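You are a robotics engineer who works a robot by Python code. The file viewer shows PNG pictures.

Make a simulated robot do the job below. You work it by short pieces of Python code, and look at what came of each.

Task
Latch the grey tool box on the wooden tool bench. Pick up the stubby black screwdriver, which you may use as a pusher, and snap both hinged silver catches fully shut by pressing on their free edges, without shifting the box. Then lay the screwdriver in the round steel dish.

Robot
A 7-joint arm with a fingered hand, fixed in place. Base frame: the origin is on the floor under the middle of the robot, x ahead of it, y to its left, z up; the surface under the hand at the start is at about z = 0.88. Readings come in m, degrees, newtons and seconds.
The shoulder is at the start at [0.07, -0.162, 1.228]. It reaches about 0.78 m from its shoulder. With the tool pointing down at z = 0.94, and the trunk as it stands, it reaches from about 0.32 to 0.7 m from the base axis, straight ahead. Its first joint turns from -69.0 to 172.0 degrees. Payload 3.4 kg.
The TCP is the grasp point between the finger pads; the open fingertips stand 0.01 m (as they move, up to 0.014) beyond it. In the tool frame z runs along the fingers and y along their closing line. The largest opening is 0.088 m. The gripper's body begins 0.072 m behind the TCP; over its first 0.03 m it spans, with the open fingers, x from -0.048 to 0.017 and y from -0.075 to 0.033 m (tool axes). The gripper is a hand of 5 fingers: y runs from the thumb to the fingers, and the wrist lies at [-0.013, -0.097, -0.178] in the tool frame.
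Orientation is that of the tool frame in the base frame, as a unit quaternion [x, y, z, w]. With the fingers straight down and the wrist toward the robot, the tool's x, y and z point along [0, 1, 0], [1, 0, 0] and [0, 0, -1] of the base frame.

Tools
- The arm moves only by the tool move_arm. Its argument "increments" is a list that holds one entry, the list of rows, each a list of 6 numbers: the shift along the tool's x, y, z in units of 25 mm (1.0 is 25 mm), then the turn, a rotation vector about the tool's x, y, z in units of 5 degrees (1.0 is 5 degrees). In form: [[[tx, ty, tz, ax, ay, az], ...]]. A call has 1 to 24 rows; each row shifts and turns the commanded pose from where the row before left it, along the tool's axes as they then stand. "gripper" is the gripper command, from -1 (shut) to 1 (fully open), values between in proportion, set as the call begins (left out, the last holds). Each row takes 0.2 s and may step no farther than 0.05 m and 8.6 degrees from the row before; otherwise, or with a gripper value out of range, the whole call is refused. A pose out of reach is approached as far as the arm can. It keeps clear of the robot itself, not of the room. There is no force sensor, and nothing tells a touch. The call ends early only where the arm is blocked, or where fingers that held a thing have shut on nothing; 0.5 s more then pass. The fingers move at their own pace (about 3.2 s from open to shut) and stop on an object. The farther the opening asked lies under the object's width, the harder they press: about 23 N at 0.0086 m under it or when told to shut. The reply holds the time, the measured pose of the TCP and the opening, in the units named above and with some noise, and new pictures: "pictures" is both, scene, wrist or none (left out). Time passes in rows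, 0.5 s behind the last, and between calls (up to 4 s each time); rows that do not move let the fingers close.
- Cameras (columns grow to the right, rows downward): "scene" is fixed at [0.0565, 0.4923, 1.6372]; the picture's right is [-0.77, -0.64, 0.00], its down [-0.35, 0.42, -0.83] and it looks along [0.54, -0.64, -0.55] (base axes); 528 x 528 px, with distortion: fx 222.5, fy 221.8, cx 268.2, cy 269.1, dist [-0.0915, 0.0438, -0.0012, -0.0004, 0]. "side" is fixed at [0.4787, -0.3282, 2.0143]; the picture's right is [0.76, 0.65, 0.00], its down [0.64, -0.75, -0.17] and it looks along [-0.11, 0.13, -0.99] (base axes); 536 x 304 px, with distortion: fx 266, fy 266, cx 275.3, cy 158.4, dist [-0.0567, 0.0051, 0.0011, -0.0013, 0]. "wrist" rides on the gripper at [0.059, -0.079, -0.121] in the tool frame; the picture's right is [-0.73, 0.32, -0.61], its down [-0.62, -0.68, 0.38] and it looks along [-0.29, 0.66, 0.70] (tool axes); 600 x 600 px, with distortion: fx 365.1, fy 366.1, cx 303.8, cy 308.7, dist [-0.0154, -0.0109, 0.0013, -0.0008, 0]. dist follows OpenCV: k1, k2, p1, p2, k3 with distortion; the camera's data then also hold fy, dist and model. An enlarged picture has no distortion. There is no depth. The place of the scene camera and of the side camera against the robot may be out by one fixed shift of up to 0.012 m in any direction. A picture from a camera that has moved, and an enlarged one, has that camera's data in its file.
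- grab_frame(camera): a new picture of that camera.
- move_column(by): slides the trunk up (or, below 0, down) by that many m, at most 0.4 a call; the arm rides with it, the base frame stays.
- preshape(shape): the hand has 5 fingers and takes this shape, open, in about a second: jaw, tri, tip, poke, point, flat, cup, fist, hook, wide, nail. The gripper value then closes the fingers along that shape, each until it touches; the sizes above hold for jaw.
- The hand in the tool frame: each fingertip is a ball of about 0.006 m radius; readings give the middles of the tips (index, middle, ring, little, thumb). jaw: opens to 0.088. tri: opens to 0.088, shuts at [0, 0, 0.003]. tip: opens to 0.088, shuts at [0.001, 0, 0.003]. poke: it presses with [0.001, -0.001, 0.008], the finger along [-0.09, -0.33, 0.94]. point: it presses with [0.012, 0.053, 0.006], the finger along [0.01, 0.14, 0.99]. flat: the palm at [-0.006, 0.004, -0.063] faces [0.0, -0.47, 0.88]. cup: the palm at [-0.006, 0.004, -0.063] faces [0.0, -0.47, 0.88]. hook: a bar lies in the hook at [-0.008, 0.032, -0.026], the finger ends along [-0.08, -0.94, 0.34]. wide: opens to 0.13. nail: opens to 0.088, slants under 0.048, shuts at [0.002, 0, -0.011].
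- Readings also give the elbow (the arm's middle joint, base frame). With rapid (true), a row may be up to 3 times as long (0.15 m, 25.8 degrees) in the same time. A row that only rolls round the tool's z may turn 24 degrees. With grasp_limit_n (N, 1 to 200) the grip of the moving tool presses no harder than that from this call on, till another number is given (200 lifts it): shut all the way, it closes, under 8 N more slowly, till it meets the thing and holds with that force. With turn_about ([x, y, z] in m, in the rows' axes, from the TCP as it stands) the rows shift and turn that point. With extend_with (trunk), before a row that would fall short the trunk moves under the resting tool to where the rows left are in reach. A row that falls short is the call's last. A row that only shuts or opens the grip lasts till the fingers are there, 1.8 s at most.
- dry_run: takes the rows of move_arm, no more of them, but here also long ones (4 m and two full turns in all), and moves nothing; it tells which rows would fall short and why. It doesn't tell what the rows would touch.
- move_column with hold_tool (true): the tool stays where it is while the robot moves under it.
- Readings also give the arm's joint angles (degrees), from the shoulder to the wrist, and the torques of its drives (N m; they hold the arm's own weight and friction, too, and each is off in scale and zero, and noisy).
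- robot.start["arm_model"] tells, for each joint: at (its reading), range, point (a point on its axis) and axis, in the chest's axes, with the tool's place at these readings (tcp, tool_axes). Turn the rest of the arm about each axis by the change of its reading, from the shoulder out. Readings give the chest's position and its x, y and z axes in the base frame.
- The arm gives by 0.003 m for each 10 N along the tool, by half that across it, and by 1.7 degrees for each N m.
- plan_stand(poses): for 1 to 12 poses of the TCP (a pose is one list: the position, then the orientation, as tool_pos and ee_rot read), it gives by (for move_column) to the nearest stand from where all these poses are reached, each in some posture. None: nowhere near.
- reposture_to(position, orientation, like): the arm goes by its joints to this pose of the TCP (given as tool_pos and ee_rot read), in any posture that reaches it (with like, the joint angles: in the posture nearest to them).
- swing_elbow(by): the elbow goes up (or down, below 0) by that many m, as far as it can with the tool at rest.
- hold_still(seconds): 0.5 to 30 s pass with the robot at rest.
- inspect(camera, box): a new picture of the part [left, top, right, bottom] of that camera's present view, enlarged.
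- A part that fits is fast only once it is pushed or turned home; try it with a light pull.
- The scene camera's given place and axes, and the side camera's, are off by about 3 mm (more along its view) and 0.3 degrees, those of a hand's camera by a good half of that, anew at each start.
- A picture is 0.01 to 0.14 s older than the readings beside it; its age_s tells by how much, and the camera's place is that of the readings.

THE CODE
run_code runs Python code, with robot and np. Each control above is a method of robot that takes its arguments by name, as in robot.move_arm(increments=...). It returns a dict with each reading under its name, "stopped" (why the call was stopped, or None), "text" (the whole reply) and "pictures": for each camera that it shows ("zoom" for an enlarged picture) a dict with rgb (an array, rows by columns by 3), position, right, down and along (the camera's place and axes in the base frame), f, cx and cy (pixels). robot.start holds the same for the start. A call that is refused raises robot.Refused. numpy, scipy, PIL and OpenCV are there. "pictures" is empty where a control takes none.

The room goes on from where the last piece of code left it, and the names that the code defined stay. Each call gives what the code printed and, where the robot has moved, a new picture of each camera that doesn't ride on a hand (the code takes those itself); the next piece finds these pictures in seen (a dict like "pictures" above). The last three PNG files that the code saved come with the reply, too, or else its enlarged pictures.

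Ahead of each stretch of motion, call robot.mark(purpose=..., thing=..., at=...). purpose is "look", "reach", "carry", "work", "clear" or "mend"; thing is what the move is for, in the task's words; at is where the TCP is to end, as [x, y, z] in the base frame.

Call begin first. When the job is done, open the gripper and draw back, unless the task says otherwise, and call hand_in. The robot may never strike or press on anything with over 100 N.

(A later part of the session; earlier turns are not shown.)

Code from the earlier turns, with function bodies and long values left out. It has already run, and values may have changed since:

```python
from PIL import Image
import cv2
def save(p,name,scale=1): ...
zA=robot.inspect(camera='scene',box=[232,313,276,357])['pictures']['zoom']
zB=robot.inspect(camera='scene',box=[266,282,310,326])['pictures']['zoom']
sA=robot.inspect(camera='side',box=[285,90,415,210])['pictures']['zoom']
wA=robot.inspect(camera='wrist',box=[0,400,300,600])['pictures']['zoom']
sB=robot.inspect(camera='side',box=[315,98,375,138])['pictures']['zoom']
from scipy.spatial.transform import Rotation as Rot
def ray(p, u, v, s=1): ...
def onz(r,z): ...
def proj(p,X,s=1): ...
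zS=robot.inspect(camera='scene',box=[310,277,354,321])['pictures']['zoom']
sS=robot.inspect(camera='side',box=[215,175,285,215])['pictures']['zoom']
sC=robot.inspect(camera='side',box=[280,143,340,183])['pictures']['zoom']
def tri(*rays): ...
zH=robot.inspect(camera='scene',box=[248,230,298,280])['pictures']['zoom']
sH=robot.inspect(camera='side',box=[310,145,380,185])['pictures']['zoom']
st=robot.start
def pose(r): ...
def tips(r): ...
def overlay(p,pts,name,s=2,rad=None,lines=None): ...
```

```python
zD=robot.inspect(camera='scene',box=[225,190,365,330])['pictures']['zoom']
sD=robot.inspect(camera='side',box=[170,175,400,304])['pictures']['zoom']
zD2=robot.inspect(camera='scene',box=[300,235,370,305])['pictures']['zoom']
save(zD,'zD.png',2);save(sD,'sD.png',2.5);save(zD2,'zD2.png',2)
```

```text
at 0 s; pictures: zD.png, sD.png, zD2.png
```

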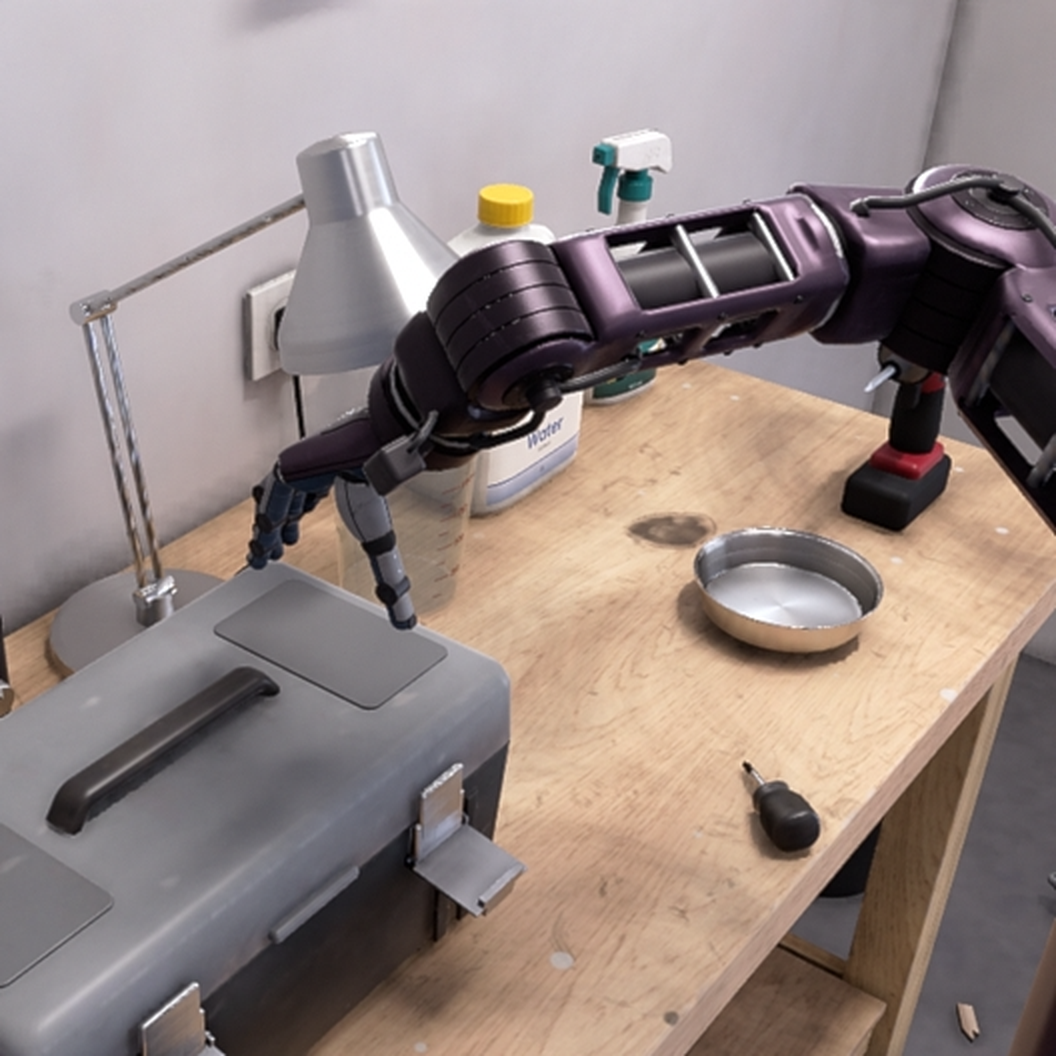

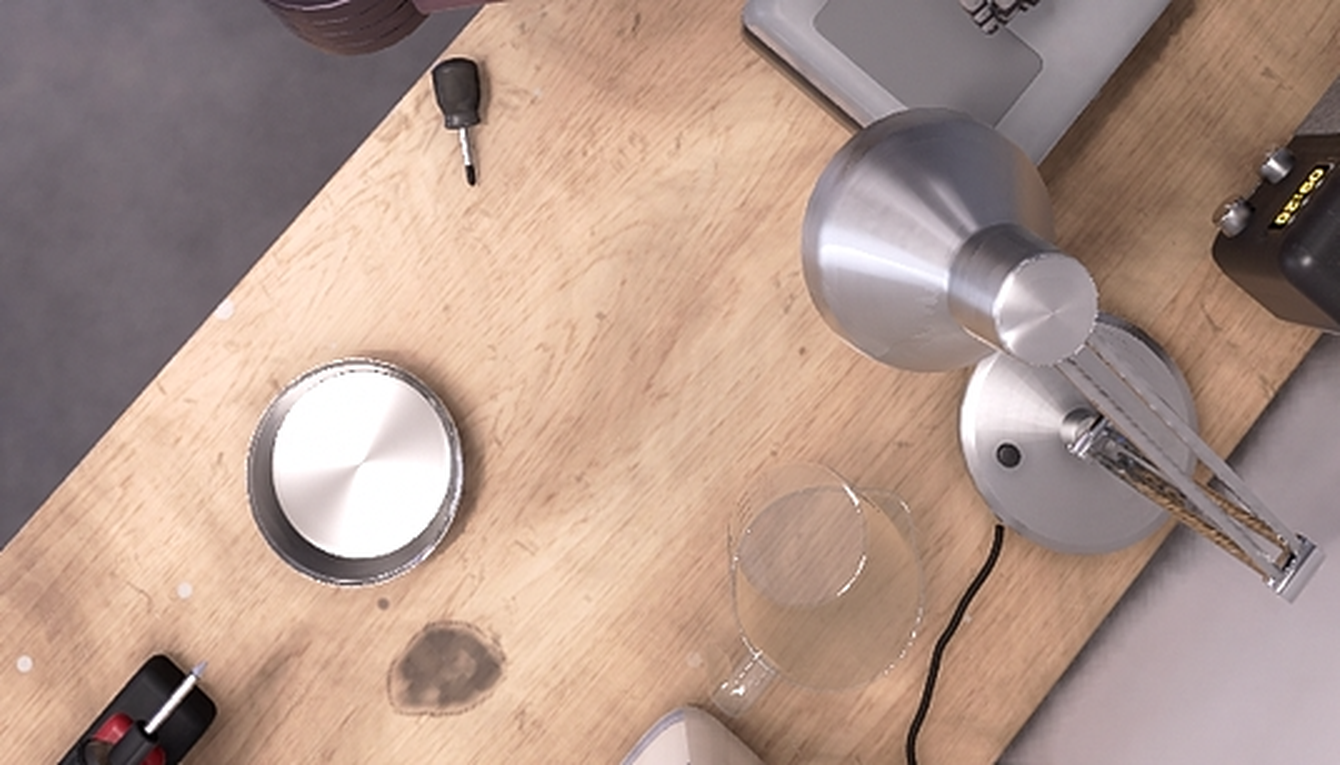

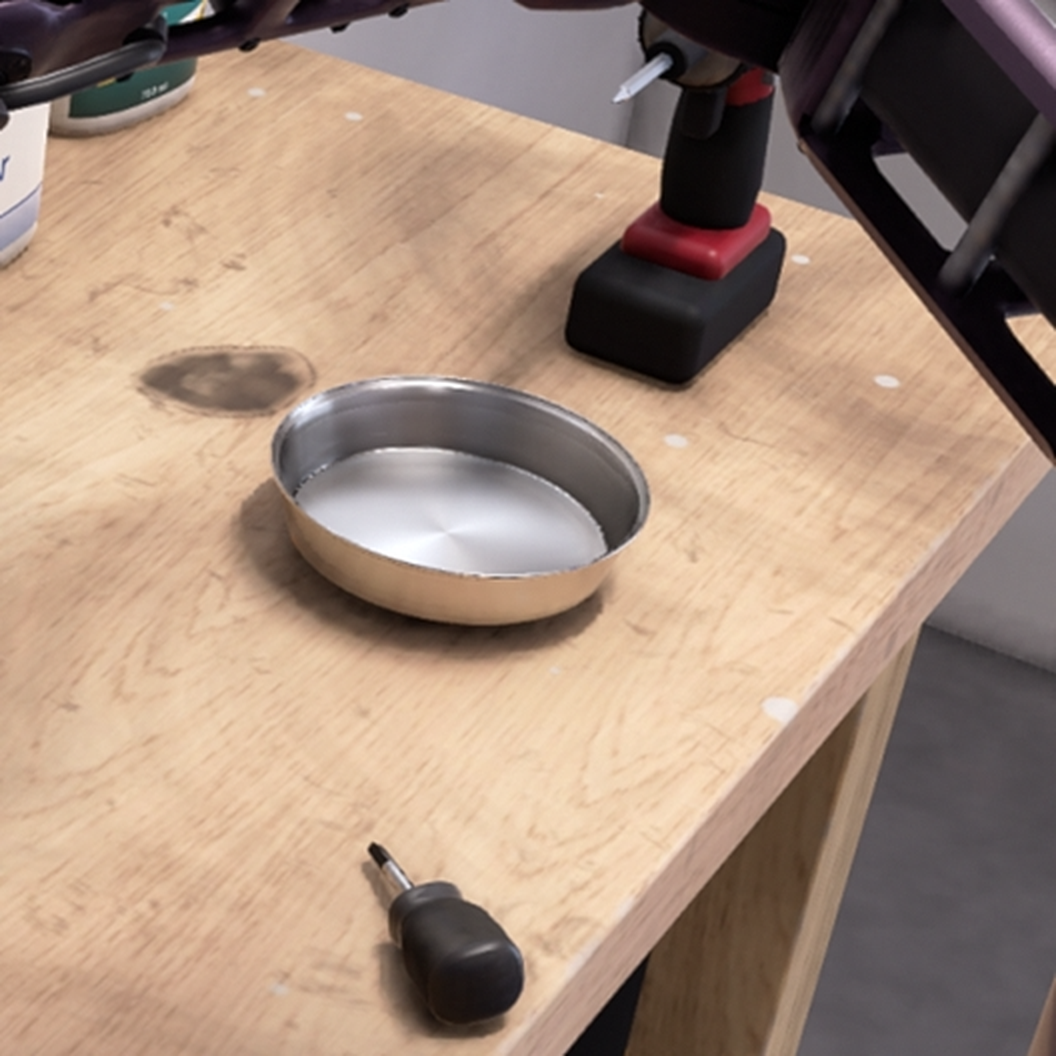

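```python
from scipy.optimize import least_squares
W0=st['pictures']['wrist']
def camname(p):
    if np.allclose(p['position'],[0.0565,0.4923,1.6372],atol=2e-3): return 'scene'
    if np.allclose(p['position'],[0.4787,-0.3282,2.0143],atol=2e-3): return 'side'
    return 'wrist'
CAL={'scene':np.zeros(6),'side':np.zeros(6),'wrist':np.zeros(6)}
def C(p,cal=None):
    c=(cal or CAL)[camname(p)]
    M=np.array([p['right'],p['down'],p['along']],float).T
    U,_,Vt=np.linalg.svd(M);M=U@Vt
    q=dict(p);q['position']=np.array(p['position'])+M@c[:3]
    M2=M@Rot.from_rotvec(c[3:]).as_matrix()
    q['right'],q['down'],q['along']=M2.T
    return q
OBS={
'Lfl':[(zA,493,781,2),(sB,446,160,2)],
'Lhl':[(zA,283,590,2),(sB,582,250,2)],
'Lhr':[(zA,512,394,2),(sB,464,393,2)],
'Lkl':[(zA,285,330,2),(sB,626,213,2)],
'Lkr':[(zA,455,195,2),(sB,536,321,2)],
'Rfl':[(zB,547,722,2),(wA,145,1134,2)],
'Rfr':[(zB,712,567,2),(sC,412,286,2.5)],
'Rhl':[(zB,345,572,2),(wA,378,800,2)],
'Rhr':[(zB,518,427,2),(wA,655,937,2),(sC,580,417,2.5)],
'Rkl':[(zB,372,330,2),(wA,512,820,2),(sC,762,218,2.5)],
'Rkr':[(zB,495,232,2),(wA,738,925,2),(sC,642,361,2.5)],
'Rlo':[(zB,573,676,2),(wA,186,1171,2)],
'Rli':[(zB,556,662,2),(wA,210,1135,2)],
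't_big':[(zB,822,865,2),(sC,253,390,2.5)],
't_small':[(zS,210,571,2),(sS,909,293,2.5)],
't_a':[(zD2,676,441,2),(sD,184,591,2.5)],
't_b':[(zD2,887,381,2),(sD,25,663,2.5)],
't_c':[(zD2,780,709,2),(sD,224,310,2.5)],
'dishc':[(zD2,446,536,2),(sD,361,465,2.5)],
'drilltip':[(zD2,614,101,2),(sD,206,662,2.5)],
}
KNOWN=[(tips(st)[0],(zH,240,724,2)),(tips(st)[1],(zH,286,696,2)),(tips(st)[2],(zH,330,655,2)),
       (tips(st)[0],(W0,632,593,2)),(tips(st)[1],(W0,670,627,2)),(tips(st)[2],(W0,713,653,2))]
def pixres(p,X,u,v,s,cal):
    q=C(p,cal); d=np.dot(X-q['position'],q['along'])
    return (proj(q,X,s)[0]-[u,v])/s/p['f']*d
def bundle():
    names=list(OBS)
    X0=np.array([tri(*[ray(*o) for o in OBS[n]])[0] for n in names])
    def res(x):
        cal={'scene':x[0:6],'side':x[6:12],'wrist':x[12:18]};sh=x[18:21];tz=x[21];X=x[22:].reshape(-1,3)
        r=[]
        for n,Xi in zip(names,X):
            for o in OBS[n]: r+=list(pixres(o[0],Xi,*o[1:],cal)/0.0005)
            if n.startswith('t_'): r.append((Xi[2]-tz)/0.0002)
        for Xi,o in KNOWN: r+=list(pixres(o[0],Xi,*o[1:],cal)/0.0008)
        for k,p in (('scene',zA),('side',sA)):
            r+=list((C(p,cal)['position']-p['position']-sh)/0.003)+list(cal[k][3:]/np.radians(0.3))
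        r+=list(sh/0.006)+list(cal['wrist'][:3]/0.0015)+list(cal['wrist'][3:]/np.radians(0.2))
        return np.array(r)
    s=least_squares(res,np.r_[np.zeros(21),0.88,X0.ravel()],x_scale=0.001)
    x=s.x
    CAL.update({'scene':x[0:6],'side':x[6:12],'wrist':x[12:18]})
    print('cost',s.cost,'table',x[21],'shift',x[18:21]);print(CAL)
    return dict(zip(names,x[22:].reshape(-1,3))),x[21]
PT,TZ=bundle()
for n in PT: print(n,PT[n])
def R_(p,u,v,s): return ray(C(p),u,v,s)
print('tip',tri(R_(zS,354,343,2),R_(sS,690,607,2.5)))
print('lamp top',tri(R_(zD,338,145,2),R_(sD,1045,308,2.5)))
print('lamp rim c',tri(R_(zD,375,325,2),R_(sD,928,240,2.5)))
```

```text
cost 6.998462968820367 table 0.8813362640853507 shift [ 0.0042 -0.0023 -0.0028]
{'scene': array([-0.0026,  0.0002,  0.0057, -0.0008,  0.0034, -0.0015]), 'side': array([ 0.0012,  0.0059,  0.0019, -0.0007, -0.0002, -0.0046]), 'wrist': array([-0.0002, -0.0004, -0.0005,  0.0006,  0.    ,  0.0009])}
Lfl [0.4269 0.1382 0.9693]
Lhl [0.4711 0.1383 0.9784]
Lhr [0.4717 0.0862 0.9772]
Lkl [0.4741 0.1307 1.0286]
Lkr [0.4745 0.0933 1.0271]
Rfl [ 0.4274 -0.0857  0.9678]
Rfr [ 0.4275 -0.1376  0.9679]
Rhl [ 0.4717 -0.0852  0.9775]
Rhr [ 0.4717 -0.1376  0.9768]
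Rkl [ 0.4742 -0.0929  1.028 ]
Rkr [ 0.4749 -0.1302  1.0266]
Rlo [ 0.4264 -0.092   0.975 ]
Rli [ 0.4305 -0.0921  0.9757]
t_big [ 0.4114 -0.1632  0.8813]
t_small [ 0.4041 -0.3224  0.8814]
t_a [ 0.4471 -0.7479  0.8813]
t_b [ 0.3957 -0.8555  0.8814]
t_c [ 0.3358 -0.5896  0.8813]
dishc [ 0.4839 -0.6015  0.8906]
drilltip [ 0.4899 -0.7077  1.0459]
tip (array([ 0.4138, -0.4047,  0.8884]), [0.2, 0.2])
lamp top (array([ 0.6679, -0.2495,  1.3227]), [0.4, 0.4])
lamp rim c (array([ 0.6322, -0.2481,  1.2173]), [3.5, 3.5])
at 0 s; pictures: none, as the robot has not moved
```

```python
def linedist(r,P,a):
    o,d=r;n=np.cross(d,a);n/=np.linalg.norm(n)
    # distance and parameter along a
    A=np.array([a,-d]).T;t=np.linalg.lstsq(A,o-P,rcond=None)[0]
    return float(np.dot(o-P,n)),float(t[0])
tip0=tri(R_(zS,354,343,2),R_(sS,690,607,2.5))[0]
# planes of the axis in both pictures
def plane(p,a,b,s):
    o,d1=R_(p,*a,s);_,d2=R_(p,*b,s);n=np.cross(d1,d2);return n/np.linalg.norm(n)
n1=plane(zS,(354,343),(521,556),2);n2=plane(sS,(690,607),(632,215),2.5)
ax=np.cross(n1,n2);ax/=np.linalg.norm(ax)
if ax[0]<0: ax=-ax
print('axis',ax,'tilt',np.degrees(np.arcsin(ax[2])),'yaw',np.degrees(np.arctan2(ax[1],ax[0])))
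for uv in [(629,176),(553,224),(708,203),(559,270),(714,250),(568,315),(719,295),(586,356),(713,340),(597,380),(714,362),(596,404),(720,386),(650,430),(678,426),(660,416)]:
    print('side',uv,np.array(linedist(R_(sS,*uv,2.5),tip0,ax)))
for uv in [(588,508),(452,607),(545,455),(412,545),(492,412),(386,487)]:
    print('scene',uv,np.array(linedist(R_(zS,*uv,2),tip0,ax)))
# dish rim
rz=[(272,452),(410,376),(650,500),(490,578),(560,408),(320,392),(330,530),(600,558)]
rs=[(247,478),(358,357),(464,465),(352,588),(278,392),(432,550)]
def f(x):
    r=[]
    for p,L,s in((zD2,rz,2),(sD,rs,2.5)):
        for uv in L: r.append(np.linalg.norm(onz(R_(p,*uv,s),x[2])[:2]-x[:2])-x[3])
    return r
s=least_squares(f,[0.48,-0.6,0.92,0.08]);print('rim',s.x,s.fun)
print('floor r',[np.linalg.norm(onz(R_(sD,*uv,2.5),0.89)[:2]-s.x[:2]) for uv in [(272,468),(450,462),(360,558),(362,372)]])
print('table edge',onz(R_(sS,560,200,2.5),TZ),onz(R_(sS,60,760,2.5),TZ),onz(R_(sA,530,0,2.5),TZ))
print('lid corner pad',tri(R_(zH,778,985,2),R_(sC,695,665,2.5)))
```

```text
axis [ 0.7537 -0.6406 -0.1465] tilt -8.424256074335624 yaw -40.36177400826034
side (629, 176) [-0.0004 -0.0949]
side (553, 224) [ 0.0174 -0.0872]
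side (708, 203) [-0.0165 -0.0864]
side (559, 270) [ 0.0176 -0.0771]
side (714, 250) [-0.0163 -0.0761]
side (568, 315) [ 0.0171 -0.0671]
side (719, 295) [-0.0159 -0.0662]
side (586, 356) [ 0.0145 -0.0577]
side (713, 340) [-0.0132 -0.0567]
side (597, 380) [ 0.013  -0.0521]
side (714, 362) [-0.0127 -0.0519]
side (596, 404) [ 0.0139 -0.047 ]
side (720, 386) [-0.0133 -0.0466]
side (650, 430) [ 0.0032 -0.0395]
side (678, 426) [-0.003  -0.0394]
side (660, 416) [ 0.0006 -0.0422]
scene (588, 508) [ 0.017  -0.0892]
scene (452, 607) [-0.0182 -0.0895]
scene (545, 455) [ 0.0171 -0.068 ]
scene (412, 545) [-0.0171 -0.0664]
scene (492, 412) [ 0.0141 -0.0467]
scene (386, 487) [-0.014  -0.0461]
rim [ 0.4832 -0.599   0.9234  0.0747] [-0.001   0.0002 -0.0001  0.0009 -0.0013  0.0006 -0.001  -0.001  -0.0004  0.0007  0.0002  0.0013  0.001  -0.    ]
floor r [np.float64(0.06454405535977932), np.float64(0.061776493560282725), np.float64(0.06475962412662187), np.float64(0.06122891421792146)]
table edge [ 0.3318 -0.3578  0.8813] [ 0.3312 -0.52    0.8813] [0.3283 0.2191 0.8813]
lid corner pad (array([ 0.5193, -0.1753,  1.0616]), [0.2, 0.2])
at 0 s; pictures: none, as the robot has not moved
```

```python
from scipy.spatial.transform import Slerp
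def Rtool(yaw,beta=0,roll=0):
    # tool -x points along heading yaw; beta raises the tip side; roll about the heading (+ = fingers lean toward tool y)
    R0=Rot.from_matrix(np.array([[-1,0,0],[0,1,0],[0,0,-1]]).T)
    return Rot.from_euler('z',yaw,degrees=True)*Rot.from_euler('y',-beta,degrees=True)*Rot.from_euler('x',roll,degrees=True)*R0
def rows_from(start,poses):
    p,R=start;rows=[]
    for q,S in poses:
        rows.append([float(v) for v in np.r_[R.inv().apply(np.array(q)-p)/0.025,np.degrees((R.inv()*S).as_rotvec())/5]])
        p,R=np.array(q),S
    return rows
CMD=pose(st)
G=tip0-0.077*ax
print(G)
for roll in (0,15):
  Rg=Rtool(-40.4,0,0);Rp=Rtool(0,14,roll)
  seq=[([0.40,-0.27,1.08],Rtool(-55)),(G+[0,0,0.07],Rg),(G,Rg),(G+[0,0,0.05],Rg),([0.33,-0.112,0.945],Rp),([0.36,-0.112,0.945],Rp),([0.37,-0.112,1.0],Rp),([0.395,-0.112,1.013],Rp),([0.33,-0.1,1.0],Rp),
     ([0.33,0.112,0.945],Rp),([0.36,0.112,0.945],Rp),([0.37,0.112,1.0],Rp),([0.395,0.112,1.013],Rp),([0.35,0.1,1.013],Rp),([0.36,-0.3,1.0],Rtool(-30,5)),([0.47,-0.575,0.98],Rtool(-60)),([0.47,-0.575,0.908],Rtool(-60))]
  d=robot.dry_run(increments=[rows_from(CMD,seq)]);print(d['text']);print(d.keys())
```

```text
[ 0.3558 -0.3553  0.8997]
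would fall short: row 1, 2, 3, 4, 5, 6, 7, 8, 9, 10, 15, 16, 17 (row 1: joint 7 at its end (1 is at the shoulder); short by 0.013 m and 2.0 degrees; the last pose is in reach with the trunk moved by -0.1 m; with extend_with the robot looks for a place from which the rows are in reach)
fingertips at the last pose, as now bent (base frame): [[0.508, -0.546, 0.906], [0.516, -0.557, 0.905], [0.523, -0.569, 0.908], [0.528, -0.582, 0.924], [0.425, -0.6, 0.907]]
dict_keys(['stopped', 'text', 'would fall short', 'fingertips at the last pose, as now bent (base frame)', 'pictures'])
would fall short: row 1, 2, 3, 4, 5, 6, 7, 8, 9, 10, 15, 16, 17 (row 1: joint 7 at its end (1 is at the shoulder); short by 0.013 m and 2.0 degrees; the last pose is in reach with the trunk moved by -0.1 m; with extend_with the robot looks for a place from which the rows are in reach)
fingertips at the last pose, as now bent (base frame): [[0.508, -0.546, 0.906], [0.516, -0.557, 0.905], [0.523, -0.569, 0.908], [0.528, -0.582, 0.924], [0.425, -0.6, 0.907]]
dict_keys(['stopped', 'text', 'would fall short', 'fingertips at the last pose, as now bent (base frame)', 'pictures'])
at 0 s; pictures: scene, side
```

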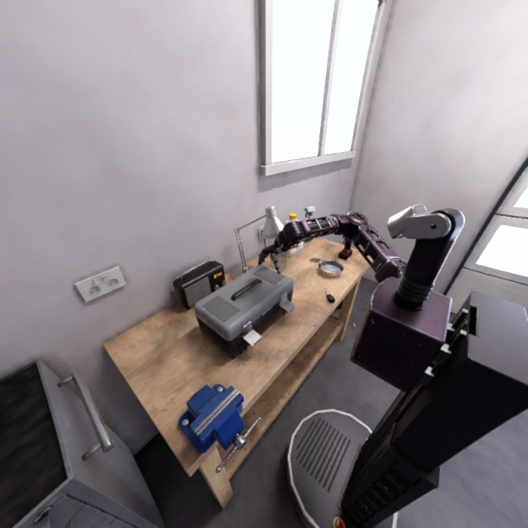

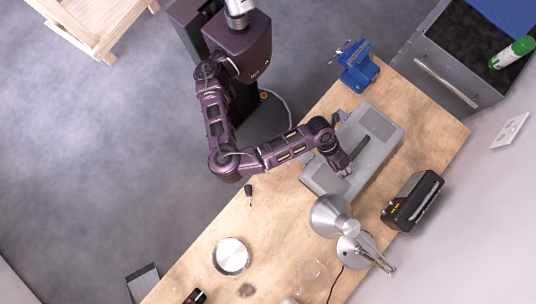

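```python
AM=st['arm_model'];Q0=np.array(AM['at']);LIM=np.array(AM['range']);PTS=np.array(AM['point']);AXS=np.array(AM['axis']);AXS/=np.linalg.norm(AXS,axis=1)[:,None]
TCP0=np.array(AM['tcp']);RT0=Rot.from_matrix(np.array(AM['tool_axes']).T).as_matrix()
CH=np.array(st['chest position']);CR=np.array(st['chest axes']).T
def rodr(a,t):
    K=np.array([[0,-a[2],a[1]],[a[2],0,-a[0]],[-a[1],a[0],0]]);return np.eye(3)+np.sin(t)*K+(1-np.cos(t))*K@K
def fk(q,dz=0):
    R=CR.copy();t=CH+[0,0,dz];P=[];A=[]
    for i in range(7):
        P.append(R@PTS[i]+t);A.append(R@AXS[i])
        Ri=rodr(AXS[i],np.radians(q[i]-Q0[i]));t=t+R@(PTS[i]-Ri@PTS[i]);R=R@Ri
    return R@TCP0+t,R@RT0,np.array(P),np.array(A)
print(fk(st['joint angles'])[0])
def ik(p,Rg,q,dz=0,it=60,center=0.0):
    q=np.array(q,float);Rg=Rg.as_matrix()
    for k in range(it):
        x,R,P,A=fk(q,dz)
        e=np.r_[p-x,0.2*cv2.Rodrigues(Rg@R.T)[0].ravel()]
        J=np.r_[np.cross(A,x-P).T,0.2*A.T]
        Ji=J.T@np.linalg.inv(J@J.T+1e-5*np.eye(6))
        dq=np.degrees(Ji@e)
        if center and k<it-5:
            g=np.exp(-(q-LIM[:,0])/12)-np.exp(-(LIM[:,1]-q)/12);g/=np.abs(g).sum()+1e-9
            dq+=center*(np.eye(7)-Ji@J)@g
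        m=np.abs(dq).max()
        if m>20:dq*=20/m
        q=np.clip(q+dq,LIM[:,0],LIM[:,1])
        if not center and np.linalg.norm(e)<1e-5:break
    return q,np.linalg.norm(e),np.minimum(q-LIM[:,0],LIM[:,1]-q).min(),P[3]
rng=np.random.default_rng(0)
def best(p,R,dz=0,n=0):
    out=[ik(np.array(p),R,st['joint angles'],dz,80,8)]
    for i in range(n): out.append(ik(np.array(p),R,rng.uniform(LIM[:,0],LIM[:,1]),dz,80,8))
    return out
def show(name,p,R,dz):
    q,e,m,el=best(p,R,dz)[0];print(name,dz,q.round(0),'err %.3f margin %.0f'%(e,m),el.round(2))
for dz in (-0.1,0,0.1,0.2):
    for b in (0,15,30):
        show('A grasp b%d'%b,G,Rtool(-40.4,b),dz)
    show('A right',[0.35,-0.112,0.95],Rtool(0,15),dz)
    show('A right hi',[0.395,-0.112,1.013],Rtool(0,15),dz)
    show('A left',[0.35,0.112,0.95],Rtool(0,15),dz)
    show('A dish',[0.47,-0.575,0.908],Rtool(-110),dz)
    show('B grasp',G,Rtool(-40.4-180,-10),dz)
    show('B right',[0.35,-0.112,0.95],Rtool(-180,-25),dz)
    show('B left',[0.35,0.112,0.95],Rtool(-180,-25),dz)
```

```text
[ 0.5393 -0.0911  1.1428]
A grasp b0 -0.1 [ 161.  113. -147.  110.  -83.   77. -172.] err 0.173 margin 0 [ 0.06 -0.45  1.02]
A grasp b15 -0.1 [ 110.  105. -116.  123.  -88.   49. -172.] err 0.167 margin 0 [ 0.02 -0.47  1.1 ]
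A grasp b30 -0.1 [  25.  113.  -60.  134. -152.   12. -159.] err 0.000 margin 10 [ 0.04 -0.46  1.22]
A right -0.1 [  95.   70.  -96.  140.  -89.   49. -172.] err 0.117 margin 0 [ 0.2  -0.44  1.14]
A right hi -0.1 [  61.   53.  -39.  128.  -84.   81. -172.] err 0.124 margin 0 [ 0.25 -0.4   1.05]
A left -0.1 [ 114.   15. -114.  128. -120.   35. -142.] err 0.000 margin 16 [ 0.35 -0.22  1.24]
A dish -0.1 [  93.   84. -102.   71.  -92.   44. -171.] err 0.000 margin 1 [ 0.13 -0.47  1.12]
B grasp -0.1 [ 131.   53. -147.  122.  -90.   81.    8.] err 0.100 margin 0 [ 0.23 -0.4   1.24]
B right -0.1 [ 137.   -2. -138.  142.  -85.   69.   37.] err 0.000 margin 2 [ 0.29 -0.13  1.34]
B left -0.1 [ 131.  -23. -120.   98.  -61.   81.   24.] err 0.045 margin 0 [ 0.29 -0.02  1.3 ]
A grasp b0 0 [  80.   90. -110.  101.  -59.   35. -172.] err 0.250 margin 0 [ 0.1  -0.47  1.21]
A grasp b15 0 [  64.   96.  -99.  116.  -92.   19. -172.] err 0.172 margin 0 [ 0.07 -0.47  1.22]
A grasp b30 0 [  83.   99. -124.  124. -163.   16. -166.] err 0.000 margin 1 [ 0.04 -0.47  1.22]
A right 0 [ 117.   54. -147.  136. -132.   14. -172.] err 0.028 margin 0 [ 0.26 -0.4   1.29]
A right hi 0 [  90.   64.  -98.  129.  -90.   44. -172.] err 0.144 margin 0 [ 0.23 -0.43  1.22]
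A left 0 [  91.   16. -115.  124. -139.   43. -143.] err 0.000 margin 20 [ 0.37 -0.22  1.22]
A dish 0 [  67.   78.  -92.   63.  -87.   29. -172.] err 0.005 margin 0 [ 0.15 -0.46  1.19]
B grasp 0 [ 106.   52. -147.  113. -101.   81.   15.] err 0.017 margin 0 [ 0.27 -0.4   1.26]
B right 0 [ 114.   -6. -145.  136. -101.   75.   52.] err 0.000 margin 2 [ 0.36 -0.11  1.33]
B left 0 [ 109.  -23. -127.   94.  -76.   81.   34.] err 0.062 margin 0 [ 0.34 -0.02  1.3 ]
A grasp b0 0.1 [  -8.   56.   -3.   87.  -90.   57. -172.] err 0.255 margin 0 [ 0.07 -0.42  1.15]
A grasp b15 0.1 [  55.   83. -109.  102. -154.    0. -162.] err 0.000 margin 10 [ 0.12 -0.47  1.28]
A grasp b30 0.1 [ -30.   72.  -15.  109. -164.   13. -172.] err 0.023 margin 0 [ 0.04 -0.45  1.22]
A right 0.1 [  88.   54. -138.  124. -154.   15. -165.] err 0.000 margin 7 [ 0.27 -0.4   1.3 ]
A right hi 0.1 [ 110.   45. -147.  123. -142.    5. -163.] err 0.037 margin 0 [ 0.29 -0.37  1.38]
A left 0.1 [  72.   17. -115.  113. -151.   41. -151.] err 0.000 margin 13 [ 0.36 -0.23  1.22]
A dish 0.1 [  34.   61.  -48.   42.  -90.   29. -172.] err 0.076 margin 0 [ 0.18 -0.42  1.2 ]
B grasp 0.1 [  83.   48. -138.   99. -109.   77.   16.] err 0.000 margin 4 [ 0.29 -0.38  1.28]
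B right 0.1 [  92.   -4. -147.  122. -114.   81.   54.] err 0.025 margin 0 [ 0.38 -0.13  1.32]
B left 0.1 [  86.  -23. -138.   82.  -89.   81.   36.] err 0.076 margin 0 [ 0.34 -0.02  1.29]
A grasp b0 0.2 [  57.   61. -130.   69. -149.  -26. -147.] err 0.000 margin 15 [ 0.2  -0.42  1.32]
A grasp b15 0.2 [  23.   68.  -81.   81. -157.   -7. -166.] err 0.000 margin 6 [ 0.13 -0.44  1.3 ]
A grasp b30 0.2 [ -13.   58.  -33.   86. -164.    3. -172.] err 0.057 margin 0 [ 0.05 -0.42  1.25]
A right 0.2 [  63.   49. -124.  105. -161.    9. -169.] err 0.000 margin 3 [ 0.26 -0.38  1.32]
A right hi 0.2 [  85.   46. -138.  109. -154.    6. -163.] err 0.000 margin 9 [ 0.3  -0.37  1.38]
A left 0.2 [  57.   15. -114.   95. -159.   32. -158.] err 0.000 margin 5 [ 0.32 -0.22  1.25]
A dish 0.2 [  46.   38. -147.    4. -132.  -30.  -65.] err 0.077 margin 0 [ 0.25 -0.37  1.28]
B grasp 0.2 [  63.   40. -129.   77. -113.   70.   11.] err 0.000 margin 11 [ 0.28 -0.34  1.3 ]
B right 0.2 [  73.   -1. -147.  103. -124.   81.   47.] err 0.038 margin 0 [ 0.36 -0.14  1.32]
B left 0.2 [  63.  -23. -145.   60. -103.   81.   29.] err 0.082 margin 0 [ 0.31 -0.03  1.28]
at 0 s; pictures: none, as the robot has not moved
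```

```python
def RB(head,beta=0,roll=0):
    R0=Rot.from_matrix(np.array([[1,0,0],[0,-1,0],[0,0,-1]]).T)
    return Rot.from_euler('z',head,degrees=True)*Rot.from_euler('y',-beta,degrees=True)*Rot.from_euler('x',roll,degrees=True)*R0
G=tip0-0.072*ax
for dz in (0,0.05,0.1):
    for b in (0,10):
      for ro in (0,10):
        show('grasp b%d r%d'%(b,ro),G,RB(-40.4,b,ro),dz)
    for ro in (20,40,60):
        show(' right r%d'%ro,[0.34,-0.112,0.94],RB(0,18,ro),dz)
        show(' right hi r%d'%ro,[0.40,-0.112,1.012],RB(0,18,ro),dz)
        show(' left r%d'%ro,[0.34,0.112,0.94],RB(0,18,ro),dz)
        show(' left hi r%d'%ro,[0.40,0.112,1.012],RB(0,18,ro),dz)
    for h in (0,30):
        show('dish h%d'%h,np.array([0.483,-0.6,0.91])-0.025*np.array([np.cos(np.radians(h)),np.sin(np.radians(h)),0]),RB(h,0,0),dz)
```

```text
grasp b0 r0 0 [ 107.   52. -147.  106.  -92.   81.   -0.] err 0.008 margin 0 [ 0.27 -0.4   1.26]
grasp b0 r10 0 [ 105.   64. -139.  110.  -98.   81.   -3.] err 0.000 margin 0 [ 0.22 -0.43  1.25]
grasp b10 r0 0 [ 106.   52. -147.  112. -101.   81.   14.] err 0.016 margin 0 [ 0.27 -0.4   1.26]
grasp b10 r10 0 [ 105.   64. -142.  117. -109.   81.   10.] err 0.002 margin 0 [ 0.22 -0.43  1.25]
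 right r20 0 [ 110.   20. -142.  144. -122.   74.   40.] err 0.000 margin 0 [ 0.36 -0.25  1.31]
 right hi r20 0 [ 124.   26. -136.  136. -104.   69.   17.] err 0.000 margin 8 [ 0.32 -0.28  1.37]
 left r20 0 [ 109.  -20. -124.  110.  -90.   71.   38.] err 0.000 margin 3 [ 0.34 -0.04  1.3 ]
 left hi r20 0 [ 121.  -15. -123.  104.  -78.   68.   19.] err 0.000 margin 8 [ 0.33 -0.06  1.37]
 right r40 0 [  93.   53. -126.  144. -137.   71.   13.] err 0.022 margin 0 [ 0.27 -0.4   1.22]
 right hi r40 0 [ 112.   52. -125.  139. -113.   65.    1.] err 0.000 margin 5 [ 0.27 -0.39  1.29]
 left r40 0 [ 104.   -6. -124.  124. -116.   63.   47.] err 0.000 margin 17 [ 0.37 -0.11  1.29]
 left hi r40 0 [ 115.    1. -120.  117.  -99.   57.   27.] err 0.000 margin 24 [ 0.36 -0.14  1.35]
 right r60 0 [  66.   73.  -99.  141. -132.   49.  -15.] err 0.000 margin 3 [ 0.18 -0.45  1.18]
 right hi r60 0 [  90.   69. -103.  135. -107.   52.  -24.] err 0.000 margin 9 [ 0.21 -0.44  1.22]
 left r60 0 [  87.   15. -118.  130. -142.   61.   39.] err 0.000 margin 14 [ 0.37 -0.22  1.2 ]
 left hi r60 0 [ 101.   18. -114.  125. -121.   52.   26.] err 0.000 margin 19 [ 0.37 -0.23  1.28]
dish h0 0 [  83.   66. -114.   58. -117.   63.  -81.] err 0.000 margin 18 [ 0.22 -0.43  1.2 ]
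dish h30 0 [  72.   74.  -98.   62. -120.   45. -111.] err 0.000 margin 36 [ 0.18 -0.45  1.19]
grasp b0 r0 0.05 [  94.   51. -141.   99.  -96.   80.    0.] err 0.000 margin 1 [ 0.28 -0.39  1.27]
grasp b0 r10 0.05 [  93.   61. -134.  104. -102.   76.   -2.] err 0.000 margin 5 [ 0.24 -0.42  1.27]
grasp b10 r0 0.05 [  94.   51. -142.  106. -106.   81.   14.] err 0.000 margin 0 [ 0.28 -0.39  1.27]
grasp b10 r10 0.05 [  92.   61. -135.  111. -114.   78.   11.] err 0.000 margin 3 [ 0.24 -0.42  1.26]
 right r20 0.05 [  99.   20. -143.  138. -130.   77.   41.] err 0.000 margin 4 [ 0.37 -0.25  1.3 ]
 right hi r20 0.05 [ 113.   25. -137.  134. -113.   71.   22.] err 0.000 margin 10 [ 0.34 -0.28  1.37]
 left r20 0.05 [  98.  -20. -128.  105.  -98.   73.   39.] err 0.000 margin 3 [ 0.35 -0.04  1.3 ]
 left hi r20 0.05 [ 111.  -16. -125.  102.  -86.   69.   24.] err 0.000 margin 7 [ 0.35 -0.06  1.37]
 right r40 0.05 [  79.   53. -122.  141. -146.   71.   11.] err 0.000 margin 3 [ 0.27 -0.4   1.22]
 right hi r40 0.05 [ 101.   51. -123.  136. -124.   65.    3.] err 0.000 margin 8 [ 0.28 -0.39  1.3 ]
 left r40 0.05 [  93.   -5. -127.  119. -125.   66.   46.] err 0.000 margin 15 [ 0.38 -0.11  1.28]
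 left hi r40 0.05 [ 106.    0. -122.  115. -109.   59.   31.] err 0.000 margin 22 [ 0.37 -0.14  1.35]
 right r60 0.05 [  51.   70.  -92.  135. -139.   46.  -17.] err 0.000 margin 9 [ 0.17 -0.44  1.19]
 right hi r60 0.05 [  78.   68. -101.  131. -117.   49.  -24.] err 0.000 margin 13 [ 0.21 -0.44  1.24]
 left r60 0.05 [  74.   17. -116.  124. -149.   63.   32.] err 0.000 margin 15 [ 0.36 -0.23  1.18]
 left hi r60 0.05 [  91.   18. -114.  121. -130.   54.   25.] err 0.000 margin 23 [ 0.37 -0.23  1.27]
dish h0 0.05 [  73.   61. -109.   50. -117.   57.  -80.] err 0.000 margin 24 [ 0.23 -0.42  1.22]
dish h30 0.05 [  64.   69.  -96.   54. -120.   38. -109.] err 0.000 margin 43 [ 0.19 -0.44  1.21]
grasp b0 r0 0.1 [  83.   49. -136.   91.  -99.   76.   -0.] err 0.000 margin 5 [ 0.29 -0.38  1.28]
grasp b0 r10 0.1 [  81.   58. -129.   97. -105.   72.   -2.] err 0.000 margin 9 [ 0.25 -0.41  1.28]
grasp b10 r0 0.1 [  83.   48. -137.   98. -109.   77.   14.] err 0.000 margin 4 [ 0.29 -0.38  1.28]
grasp b10 r10 0.1 [  80.   58. -130.  103. -118.   73.   12.] err 0.000 margin 8 [ 0.25 -0.41  1.28]
 right r20 0.1 [  88.   21. -143.  131. -137.   78.   39.] err 0.000 margin 3 [ 0.36 -0.26  1.3 ]
 right hi r20 0.1 [ 103.   25. -138.  129. -122.   72.   25.] err 0.000 margin 9 [ 0.36 -0.28  1.37]
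 left r20 0.1 [  87.  -19. -131.   99. -106.   75.   39.] err 0.000 margin 4 [ 0.35 -0.04  1.3 ]
 left hi r20 0.1 [ 101.  -16. -128.   98.  -94.   71.   26.] err 0.000 margin 7 [ 0.36 -0.06  1.37]
 right r40 0.1 [  66.   53. -116.  133. -153.   69.    8.] err 0.000 margin 11 [ 0.25 -0.39  1.23]
 right hi r40 0.1 [  89.   51. -121.  132. -133.   64.    4.] err 0.000 margin 12 [ 0.28 -0.39  1.31]
 left r40 0.1 [  83.   -4. -129.  112. -132.   68.   43.] err 0.000 margin 13 [ 0.37 -0.12  1.27]
 left hi r40 0.1 [  96.   -0. -124.  111. -117.   62.   32.] err 0.000 margin 19 [ 0.38 -0.14  1.35]
 right r60 0.1 [  31.   65.  -77.  126. -143.   44.  -23.] err 0.000 margin 18 [ 0.16 -0.43  1.2 ]
 right hi r60 0.1 [  65.   65.  -97.  126. -124.   45.  -24.] err 0.000 margin 18 [ 0.21 -0.43  1.26]
 left r60 0.1 [  62.   19. -112.  117. -155.   62.   23.] err 0.000 margin 9 [ 0.33 -0.24  1.18]
 left hi r60 0.1 [  80.   19. -113.  117. -138.   55.   22.] err 0.000 margin 26 [ 0.36 -0.24  1.27]
dish h0 0.1 [  62.   53. -104.   35. -114.   50.  -84.] err 0.000 margin 31 [ 0.25 -0.39  1.22]
dish h30 0.1 [  56.   61.  -94.   41. -116.   31. -112.] err 0.000 margin 39 [ 0.21 -0.42  1.23]
at 0 s; pictures: none, as the robot has not moved
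```

```python
def P7(p,R): return [float(v) for v in np.r_[p,R.as_quat()]]
Rg=RB(-40.4,0,4);Rp=RB(0,15,45)
poses=[P7(G+[0,0,0.08],Rg),P7(G,Rg),P7([0.34,-0.112,0.94],Rp),P7([0.40,-0.112,1.012],Rp),P7([0.34,0.112,0.94],Rp),P7([0.40,0.112,1.012],Rp),P7([0.459,-0.604,0.91],RB(10))]
print(robot.plan_stand(poses=poses)['text'])
# same rows as seen from a trunk 0.1 higher = everything 0.1 lower
seq=[([0.42,-0.2,1.12],RB(30)),(G+[0,0,0.08],Rg),(G,Rg),(G+[0,0,0.04],Rg),([0.34,-0.112,0.94],Rp),([0.365,-0.112,0.945],Rp),([0.37,-0.112,1.0],Rp),([0.40,-0.112,1.013],Rp),([0.35,-0.1,1.0],Rp),
     ([0.34,0.112,0.94],Rp),([0.365,0.112,0.945],Rp),([0.37,0.112,1.0],Rp),([0.40,0.112,1.013],Rp),([0.35,0.1,1.013],Rp),([0.36,-0.3,1.0],RB(0,5,20)),([0.459,-0.604,0.98],RB(10)),([0.459,-0.604,0.908],RB(10))]
d=robot.dry_run(increments=[rows_from(CMD,[(CMD[0]-[0,0,0.1],CMD[1])]+[(np.array(p)-[0,0,0.1],R) for p,R in seq])]);print(d['text'])
```

```text
by: None
would fall short: row 3 (row 3: joint 3, 6 at its end (1 is at the shoulder); short by 0.148 m and 47.0 degrees; another posture of the arm reaches the last pose; with extend_with the robot looks for a place from which the rows are in reach)
fingertips at the last pose, as now bent (base frame): [[0.471, -0.651, 0.806], [0.457, -0.654, 0.805], [0.443, -0.657, 0.808], [0.43, -0.657, 0.824], [0.449, -0.554, 0.807]]
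at 0 s; pictures: scene, side
```

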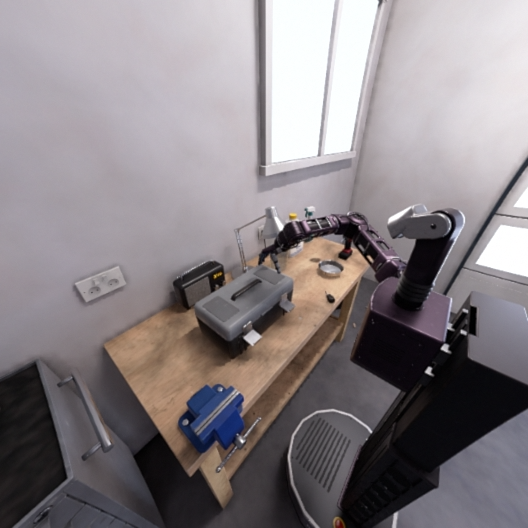

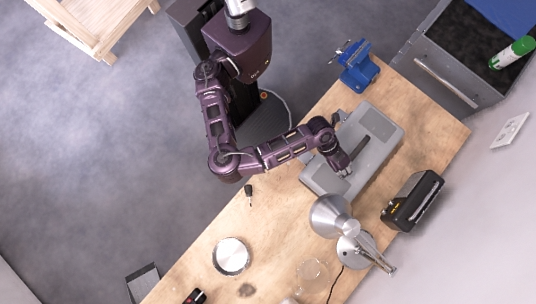

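```python
for p in poses: print(np.round(p[:3],3),robot.plan_stand(poses=[p])['text'])
print(robot.plan_stand(poses=poses[1:])['text'])
def dry(seq,dz=0,start=None):
    s=start or CMD
    pre=[(s[0]-[0,0,dz],s[1])] if dz else []
    d=robot.dry_run(increments=[rows_from(s,pre+[(np.array(p)-[0,0,dz],R) for p,R in seq])]);print(d['would fall short'])
for dz in (0.1,0.12):
  for ro in (4,8):
    seq=[([0.44,-0.2,1.11],RB(50,0,10)),(G+[0.01,0.03,0.12],RB(0,0,20)),(G+[0,0,0.045],RB(-38,0,ro+6)),(G,RB(-40.4,0,ro))]
    dry(seq,dz)
    for p,R in seq: show('',p,R,dz)
```

```text
[ 0.36  -0.359  0.979] by: 0.0
[ 0.36  -0.359  0.899] by: 0.0
[ 0.34  -0.112  0.94 ] by: 0.1
[ 0.4   -0.112  1.012] by: 0.0
[0.34  0.112 0.94 ] by: 0.0
[0.4   0.112 1.012] by: 0.0
[ 0.459 -0.604  0.91 ] by: -0.1
by: -0.3
Traceback (most recent call last):
  File "code13", line 10, in <module>
    dry(seq,dz)
    ~~~^^^^^^^^
  File "code13", line 6, in dry
    d=robot.dry_run(increments=[rows_from(s,pre+[(np.array(p)-[0,0,dz],R) for p,R in seq])]);print(d['would fall short'])
                                                                                                   ~^^^^^^^^^^^^^^^^^^^^
KeyError: 'would fall short'
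at 0 s; pictures: scene, side
```

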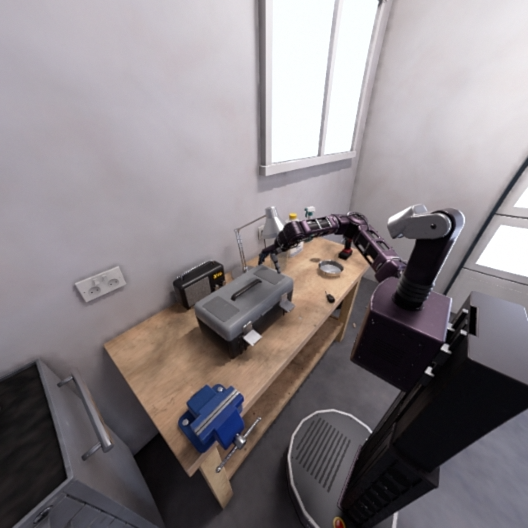

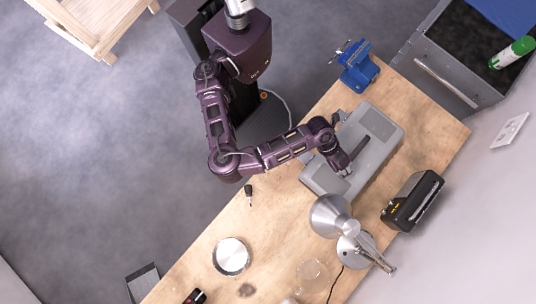

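```python
def dry(seq,dz=0,start=None):
    s=start or CMD
    pre=[(s[0]-[0,0,dz],s[1])] if dz else []
    d=robot.dry_run(increments=[rows_from(s,pre+[(np.array(p)-[0,0,dz],R) for p,R in seq])]);print(d['text'].split('\nfingertips')[0])
for dz in (0.05,0.08,0.1,0.12):
  for ro in (0,5):
    seq=[([0.44,-0.2,1.11],RB(50,0,10)),(G+[0.01,0.03,0.12],RB(0,0,20)),(G+[0,0,0.045],RB(-38,0,ro+6)),(G,RB(-40.4,0,ro)),(G+[0,0,0.035],RB(-35,0,ro+8)),
     ([0.34,-0.112,0.94],Rp),([0.365,-0.112,0.945],Rp),([0.37,-0.112,1.0],Rp),([0.40,-0.112,1.013],Rp),([0.35,-0.1,1.0],Rp),
     ([0.34,0.112,0.94],Rp),([0.365,0.112,0.945],Rp),([0.37,0.112,1.0],Rp),([0.40,0.112,1.013],Rp),([0.35,0.1,1.013],Rp),([0.36,-0.3,1.0],RB(0,5,20)),([0.459,-0.604,0.98],RB(10)),([0.459,-0.604,0.908],RB(10))]
    print(dz,ro);dry(seq,dz)
for p,R in seq[:5]: show('',p,R,0.1)
```

```text
0.05 0
every row is in reach
0.05 5
every row is in reach
0.08 0
every row is in reach
0.08 5
every row is in reach
0.1 0
every row is in reach
0.1 5
every row is in reach
0.12 0
every row is in reach
0.12 5
every row is in reach
 0.1 [ 121.   47. -135.  126. -111.   73.  -60.] err 0.000 margin 8 [ 0.27 -0.37  1.43]
 0.1 [ 103.   74. -130.  120. -113.   78.  -39.] err 0.000 margin 3 [ 0.18 -0.45  1.33]
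 0.1 [  91.   62. -133.  104. -105.   75.   -4.] err 0.000 margin 6 [ 0.23 -0.43  1.31]
 0.1 [  83.   53. -133.   94. -102.   74.   -1.] err 0.000 margin 7 [ 0.27 -0.4   1.28]
 0.1 [  88.   64. -130.  104. -108.   74.   -7.] err 0.000 margin 7 [ 0.23 -0.43  1.3 ]
at 0 s; pictures: scene, side
```

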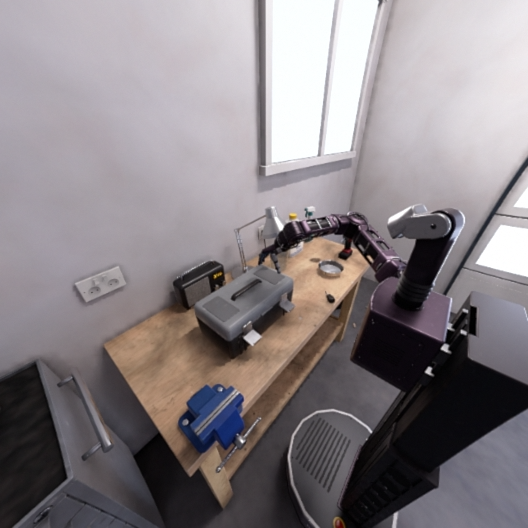

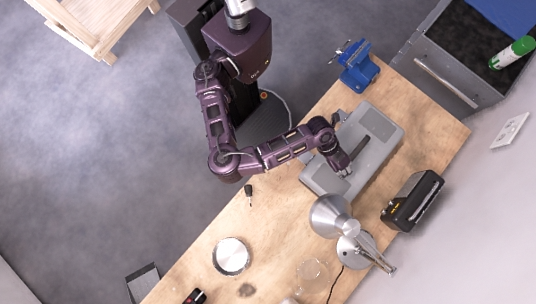

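```python
REFBOX={'L':[352,98,412,142],'B':[345,165,395,205],'R':[285,162,335,198]}
REF={k:robot.inspect(camera='side',box=b)['pictures']['zoom'] for k,b in REFBOX.items()}
REFS=robot.inspect(camera='scene',box=[195,305,255,365])['pictures']['zoom']
REFD=robot.inspect(camera='side',box=[195,232,270,282])['pictures']['zoom']
robot.mark(purpose='reach',thing='stubby black screwdriver',at=[float(v) for v in G])
r=robot.move_column(by=0.1,hold_tool=True);print(r['text'])
```

```text
time_s: 2.3
tool_pos: [0.5419, -0.0918, 1.1425]
ee_rot: [0.708, 0.707, 0.0, 0.0]
gripper_width: 0.0879
shape: jaw
fingertips: [[0.0052, 0.0488, 0.0024], [-0.0095, 0.0497, 0.0027], [-0.0234, 0.0498, 0.0004], [-0.0356, 0.0485, -0.0158], [-0.0004, -0.0501, 0.0008]]
joint angles: [98.8, 39.1, -102.9, 109.5, -122.6, 70.3, -101.2]
joint torques: [11.5, -0.2, 5.86, -2.52, -0.38, -0.01, -0.13]
elbow: [0.3244, -0.3368, 1.3599]
trunk travel left (down, up): [-0.815, 0.125]
chest position: [0.0003, -0.0031, 1.3275]
chest axes: [[1.0, 0.0, -0.001], [0.0, 1.0, 0.0015], [0.001, -0.0015, 1.0]]
at 2 s; pictures: scene, side, 045_zoom.png, 046_zoom.png, 047_zoom.png
```

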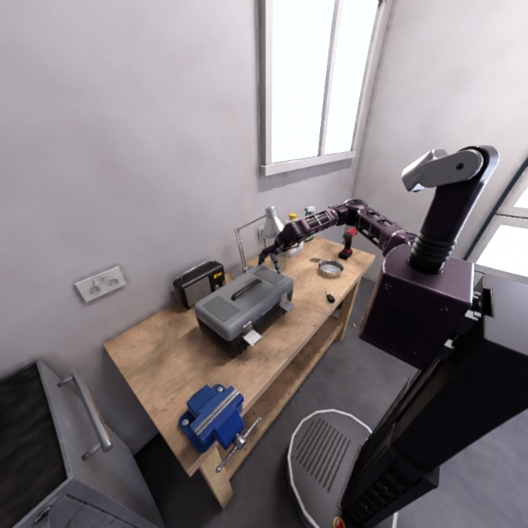

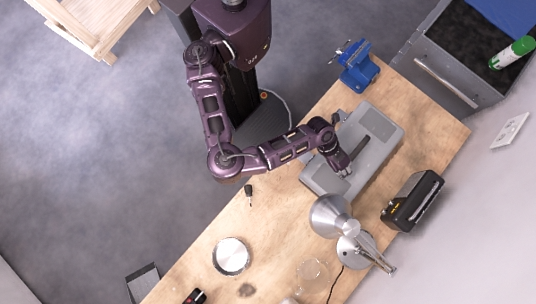

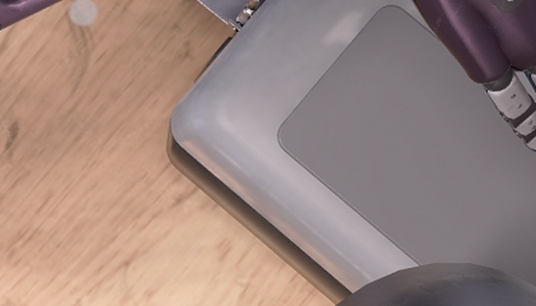

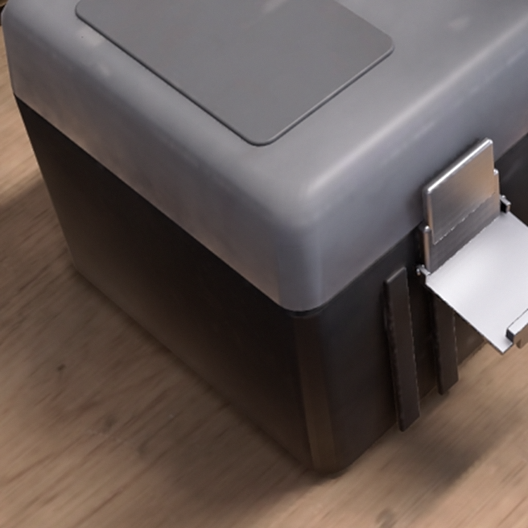

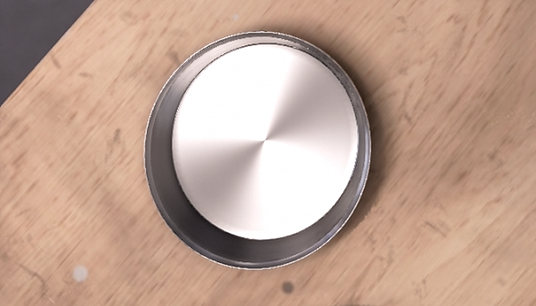

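```python
from scipy.interpolate import PchipInterpolator
DZ=0.1
HAND=[([0.005,0.04,0.002],0.008),([-0.023,0.04,0],0.008),([-0.036,0.04,-0.016],0.008),([0,-0.04,0.001],0.008),([0,-0.045,-0.03],0.012),([0,-0.04,-0.07],0.018),
      ([0.008,0.045,-0.04],0.012),([-0.038,0.045,-0.04],0.012),([0.005,0.02,-0.08],0.016),([-0.035,0.02,-0.08],0.016),([-0.014,-0.02,-0.1],0.036),([-0.013,-0.06,-0.135],0.045),([-0.013,-0.097,-0.178],0.055),([0.062,-0.087,-0.13],0.025)]
def dbox(X,lo,hi):
    d=np.maximum(np.maximum(np.array(lo)-X,X-np.array(hi)),0);return np.linalg.norm(d)
OBST={'box':([0.477,-0.205,0.88],[0.68,0.205,1.065]),'handle':([0.56,-0.09,1.06],[0.60,0.09,1.09]),'cR':([0.425,-0.139,0.955],[0.48,-0.084,0.985]),'cL':([0.425,0.084,0.955],[0.48,0.139,0.985]),
      'table':([0.33,-1.0,0.84],[0.9,0.5,0.8813]),'lamp':([0.56,-0.325,1.18],[0.72,-0.17,1.34]),'drill':([0.44,-0.95,0.88],[0.54,-0.705,1.09]),'vise':([0.2,0.22,0.88],[0.46,0.4,1.02])}
def clear(poses,q,skip=()):
    out={}
    mm=[]
    for i,(p,R) in enumerate(poses):
        q,e,m,el=ik(np.array(p),R,q,DZ,25,3);P=fk(q,DZ)[2];mm.append(round(m))
        S=[(p+R.apply(c),rr) for c,rr in HAND]+[(P[3]+(P[5]-P[3])*t,0.065) for t in np.linspace(0,0.8,5)]
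        for k,(lo,hi) in OBST.items():
            if k in skip: continue
            d=min(dbox(X,lo,hi)-rr for X,rr in S)
            if k not in out or d<out[k][0]: out[k]=(round(float(d),3),i)
    print(out);print('margins',mm)
def path(keys,n,ease=0.5):
    # keys: (t, x,y,z, head,beta,roll)
    K=np.array(keys,float);f=PchipInterpolator(K[:,0],K[:,1:])
    u=np.arange(1,n+1)/n;u=(1-ease)*u+ease*(3*u**2-2*u**3)
    return [(v[:3],RB(*v[3:])) for v in f(K[0,0]+u*(K[-1,0]-K[0,0]))]
def stats(rows):
    a=np.array(rows);print(len(a),'rows, max step %.4f m %.1f deg'%(np.linalg.norm(a[:,:3],axis=1).max()*0.025,np.linalg.norm(a[:,3:],axis=1).max()*5))
CMD=pose(r)
G=tip0-0.073*ax;print(G)
PP=path([(0,*CMD[0],90,0,0),(0.35,0.45,-0.2,1.12,48,0,10),(0.7,*(G+[0.015,0.035,0.135]),0,0,18),(1,*(G+[0,0,0.042]),-38,0,8)],22,0.45)
stats(rows_from(CMD,PP));clear(PP,r['joint angles']);dry(PP+[(G,RB(-40.4,0,1))])
```

```text
[ 0.3588 -0.3579  0.8991]
22 rows, max step 0.0302 m 8.0 deg
{'box': (0.041, 7), 'handle': (0.042, 0), 'cR': (0.136, 9), 'cL': (0.232, 0), 'table': (0.044, 21), 'lamp': (-0.004, 2), 'drill': (0.304, 18), 'vise': (0.333, 0)}
margins [15, 16, 16, 15, 13, 12, 10, 9, 7, 6, 4, 3, 2, 2, 2, 2, 3, 3, 3, 4, 4, 4]
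every row is in reach
at 2 s; pictures: scene, side
```

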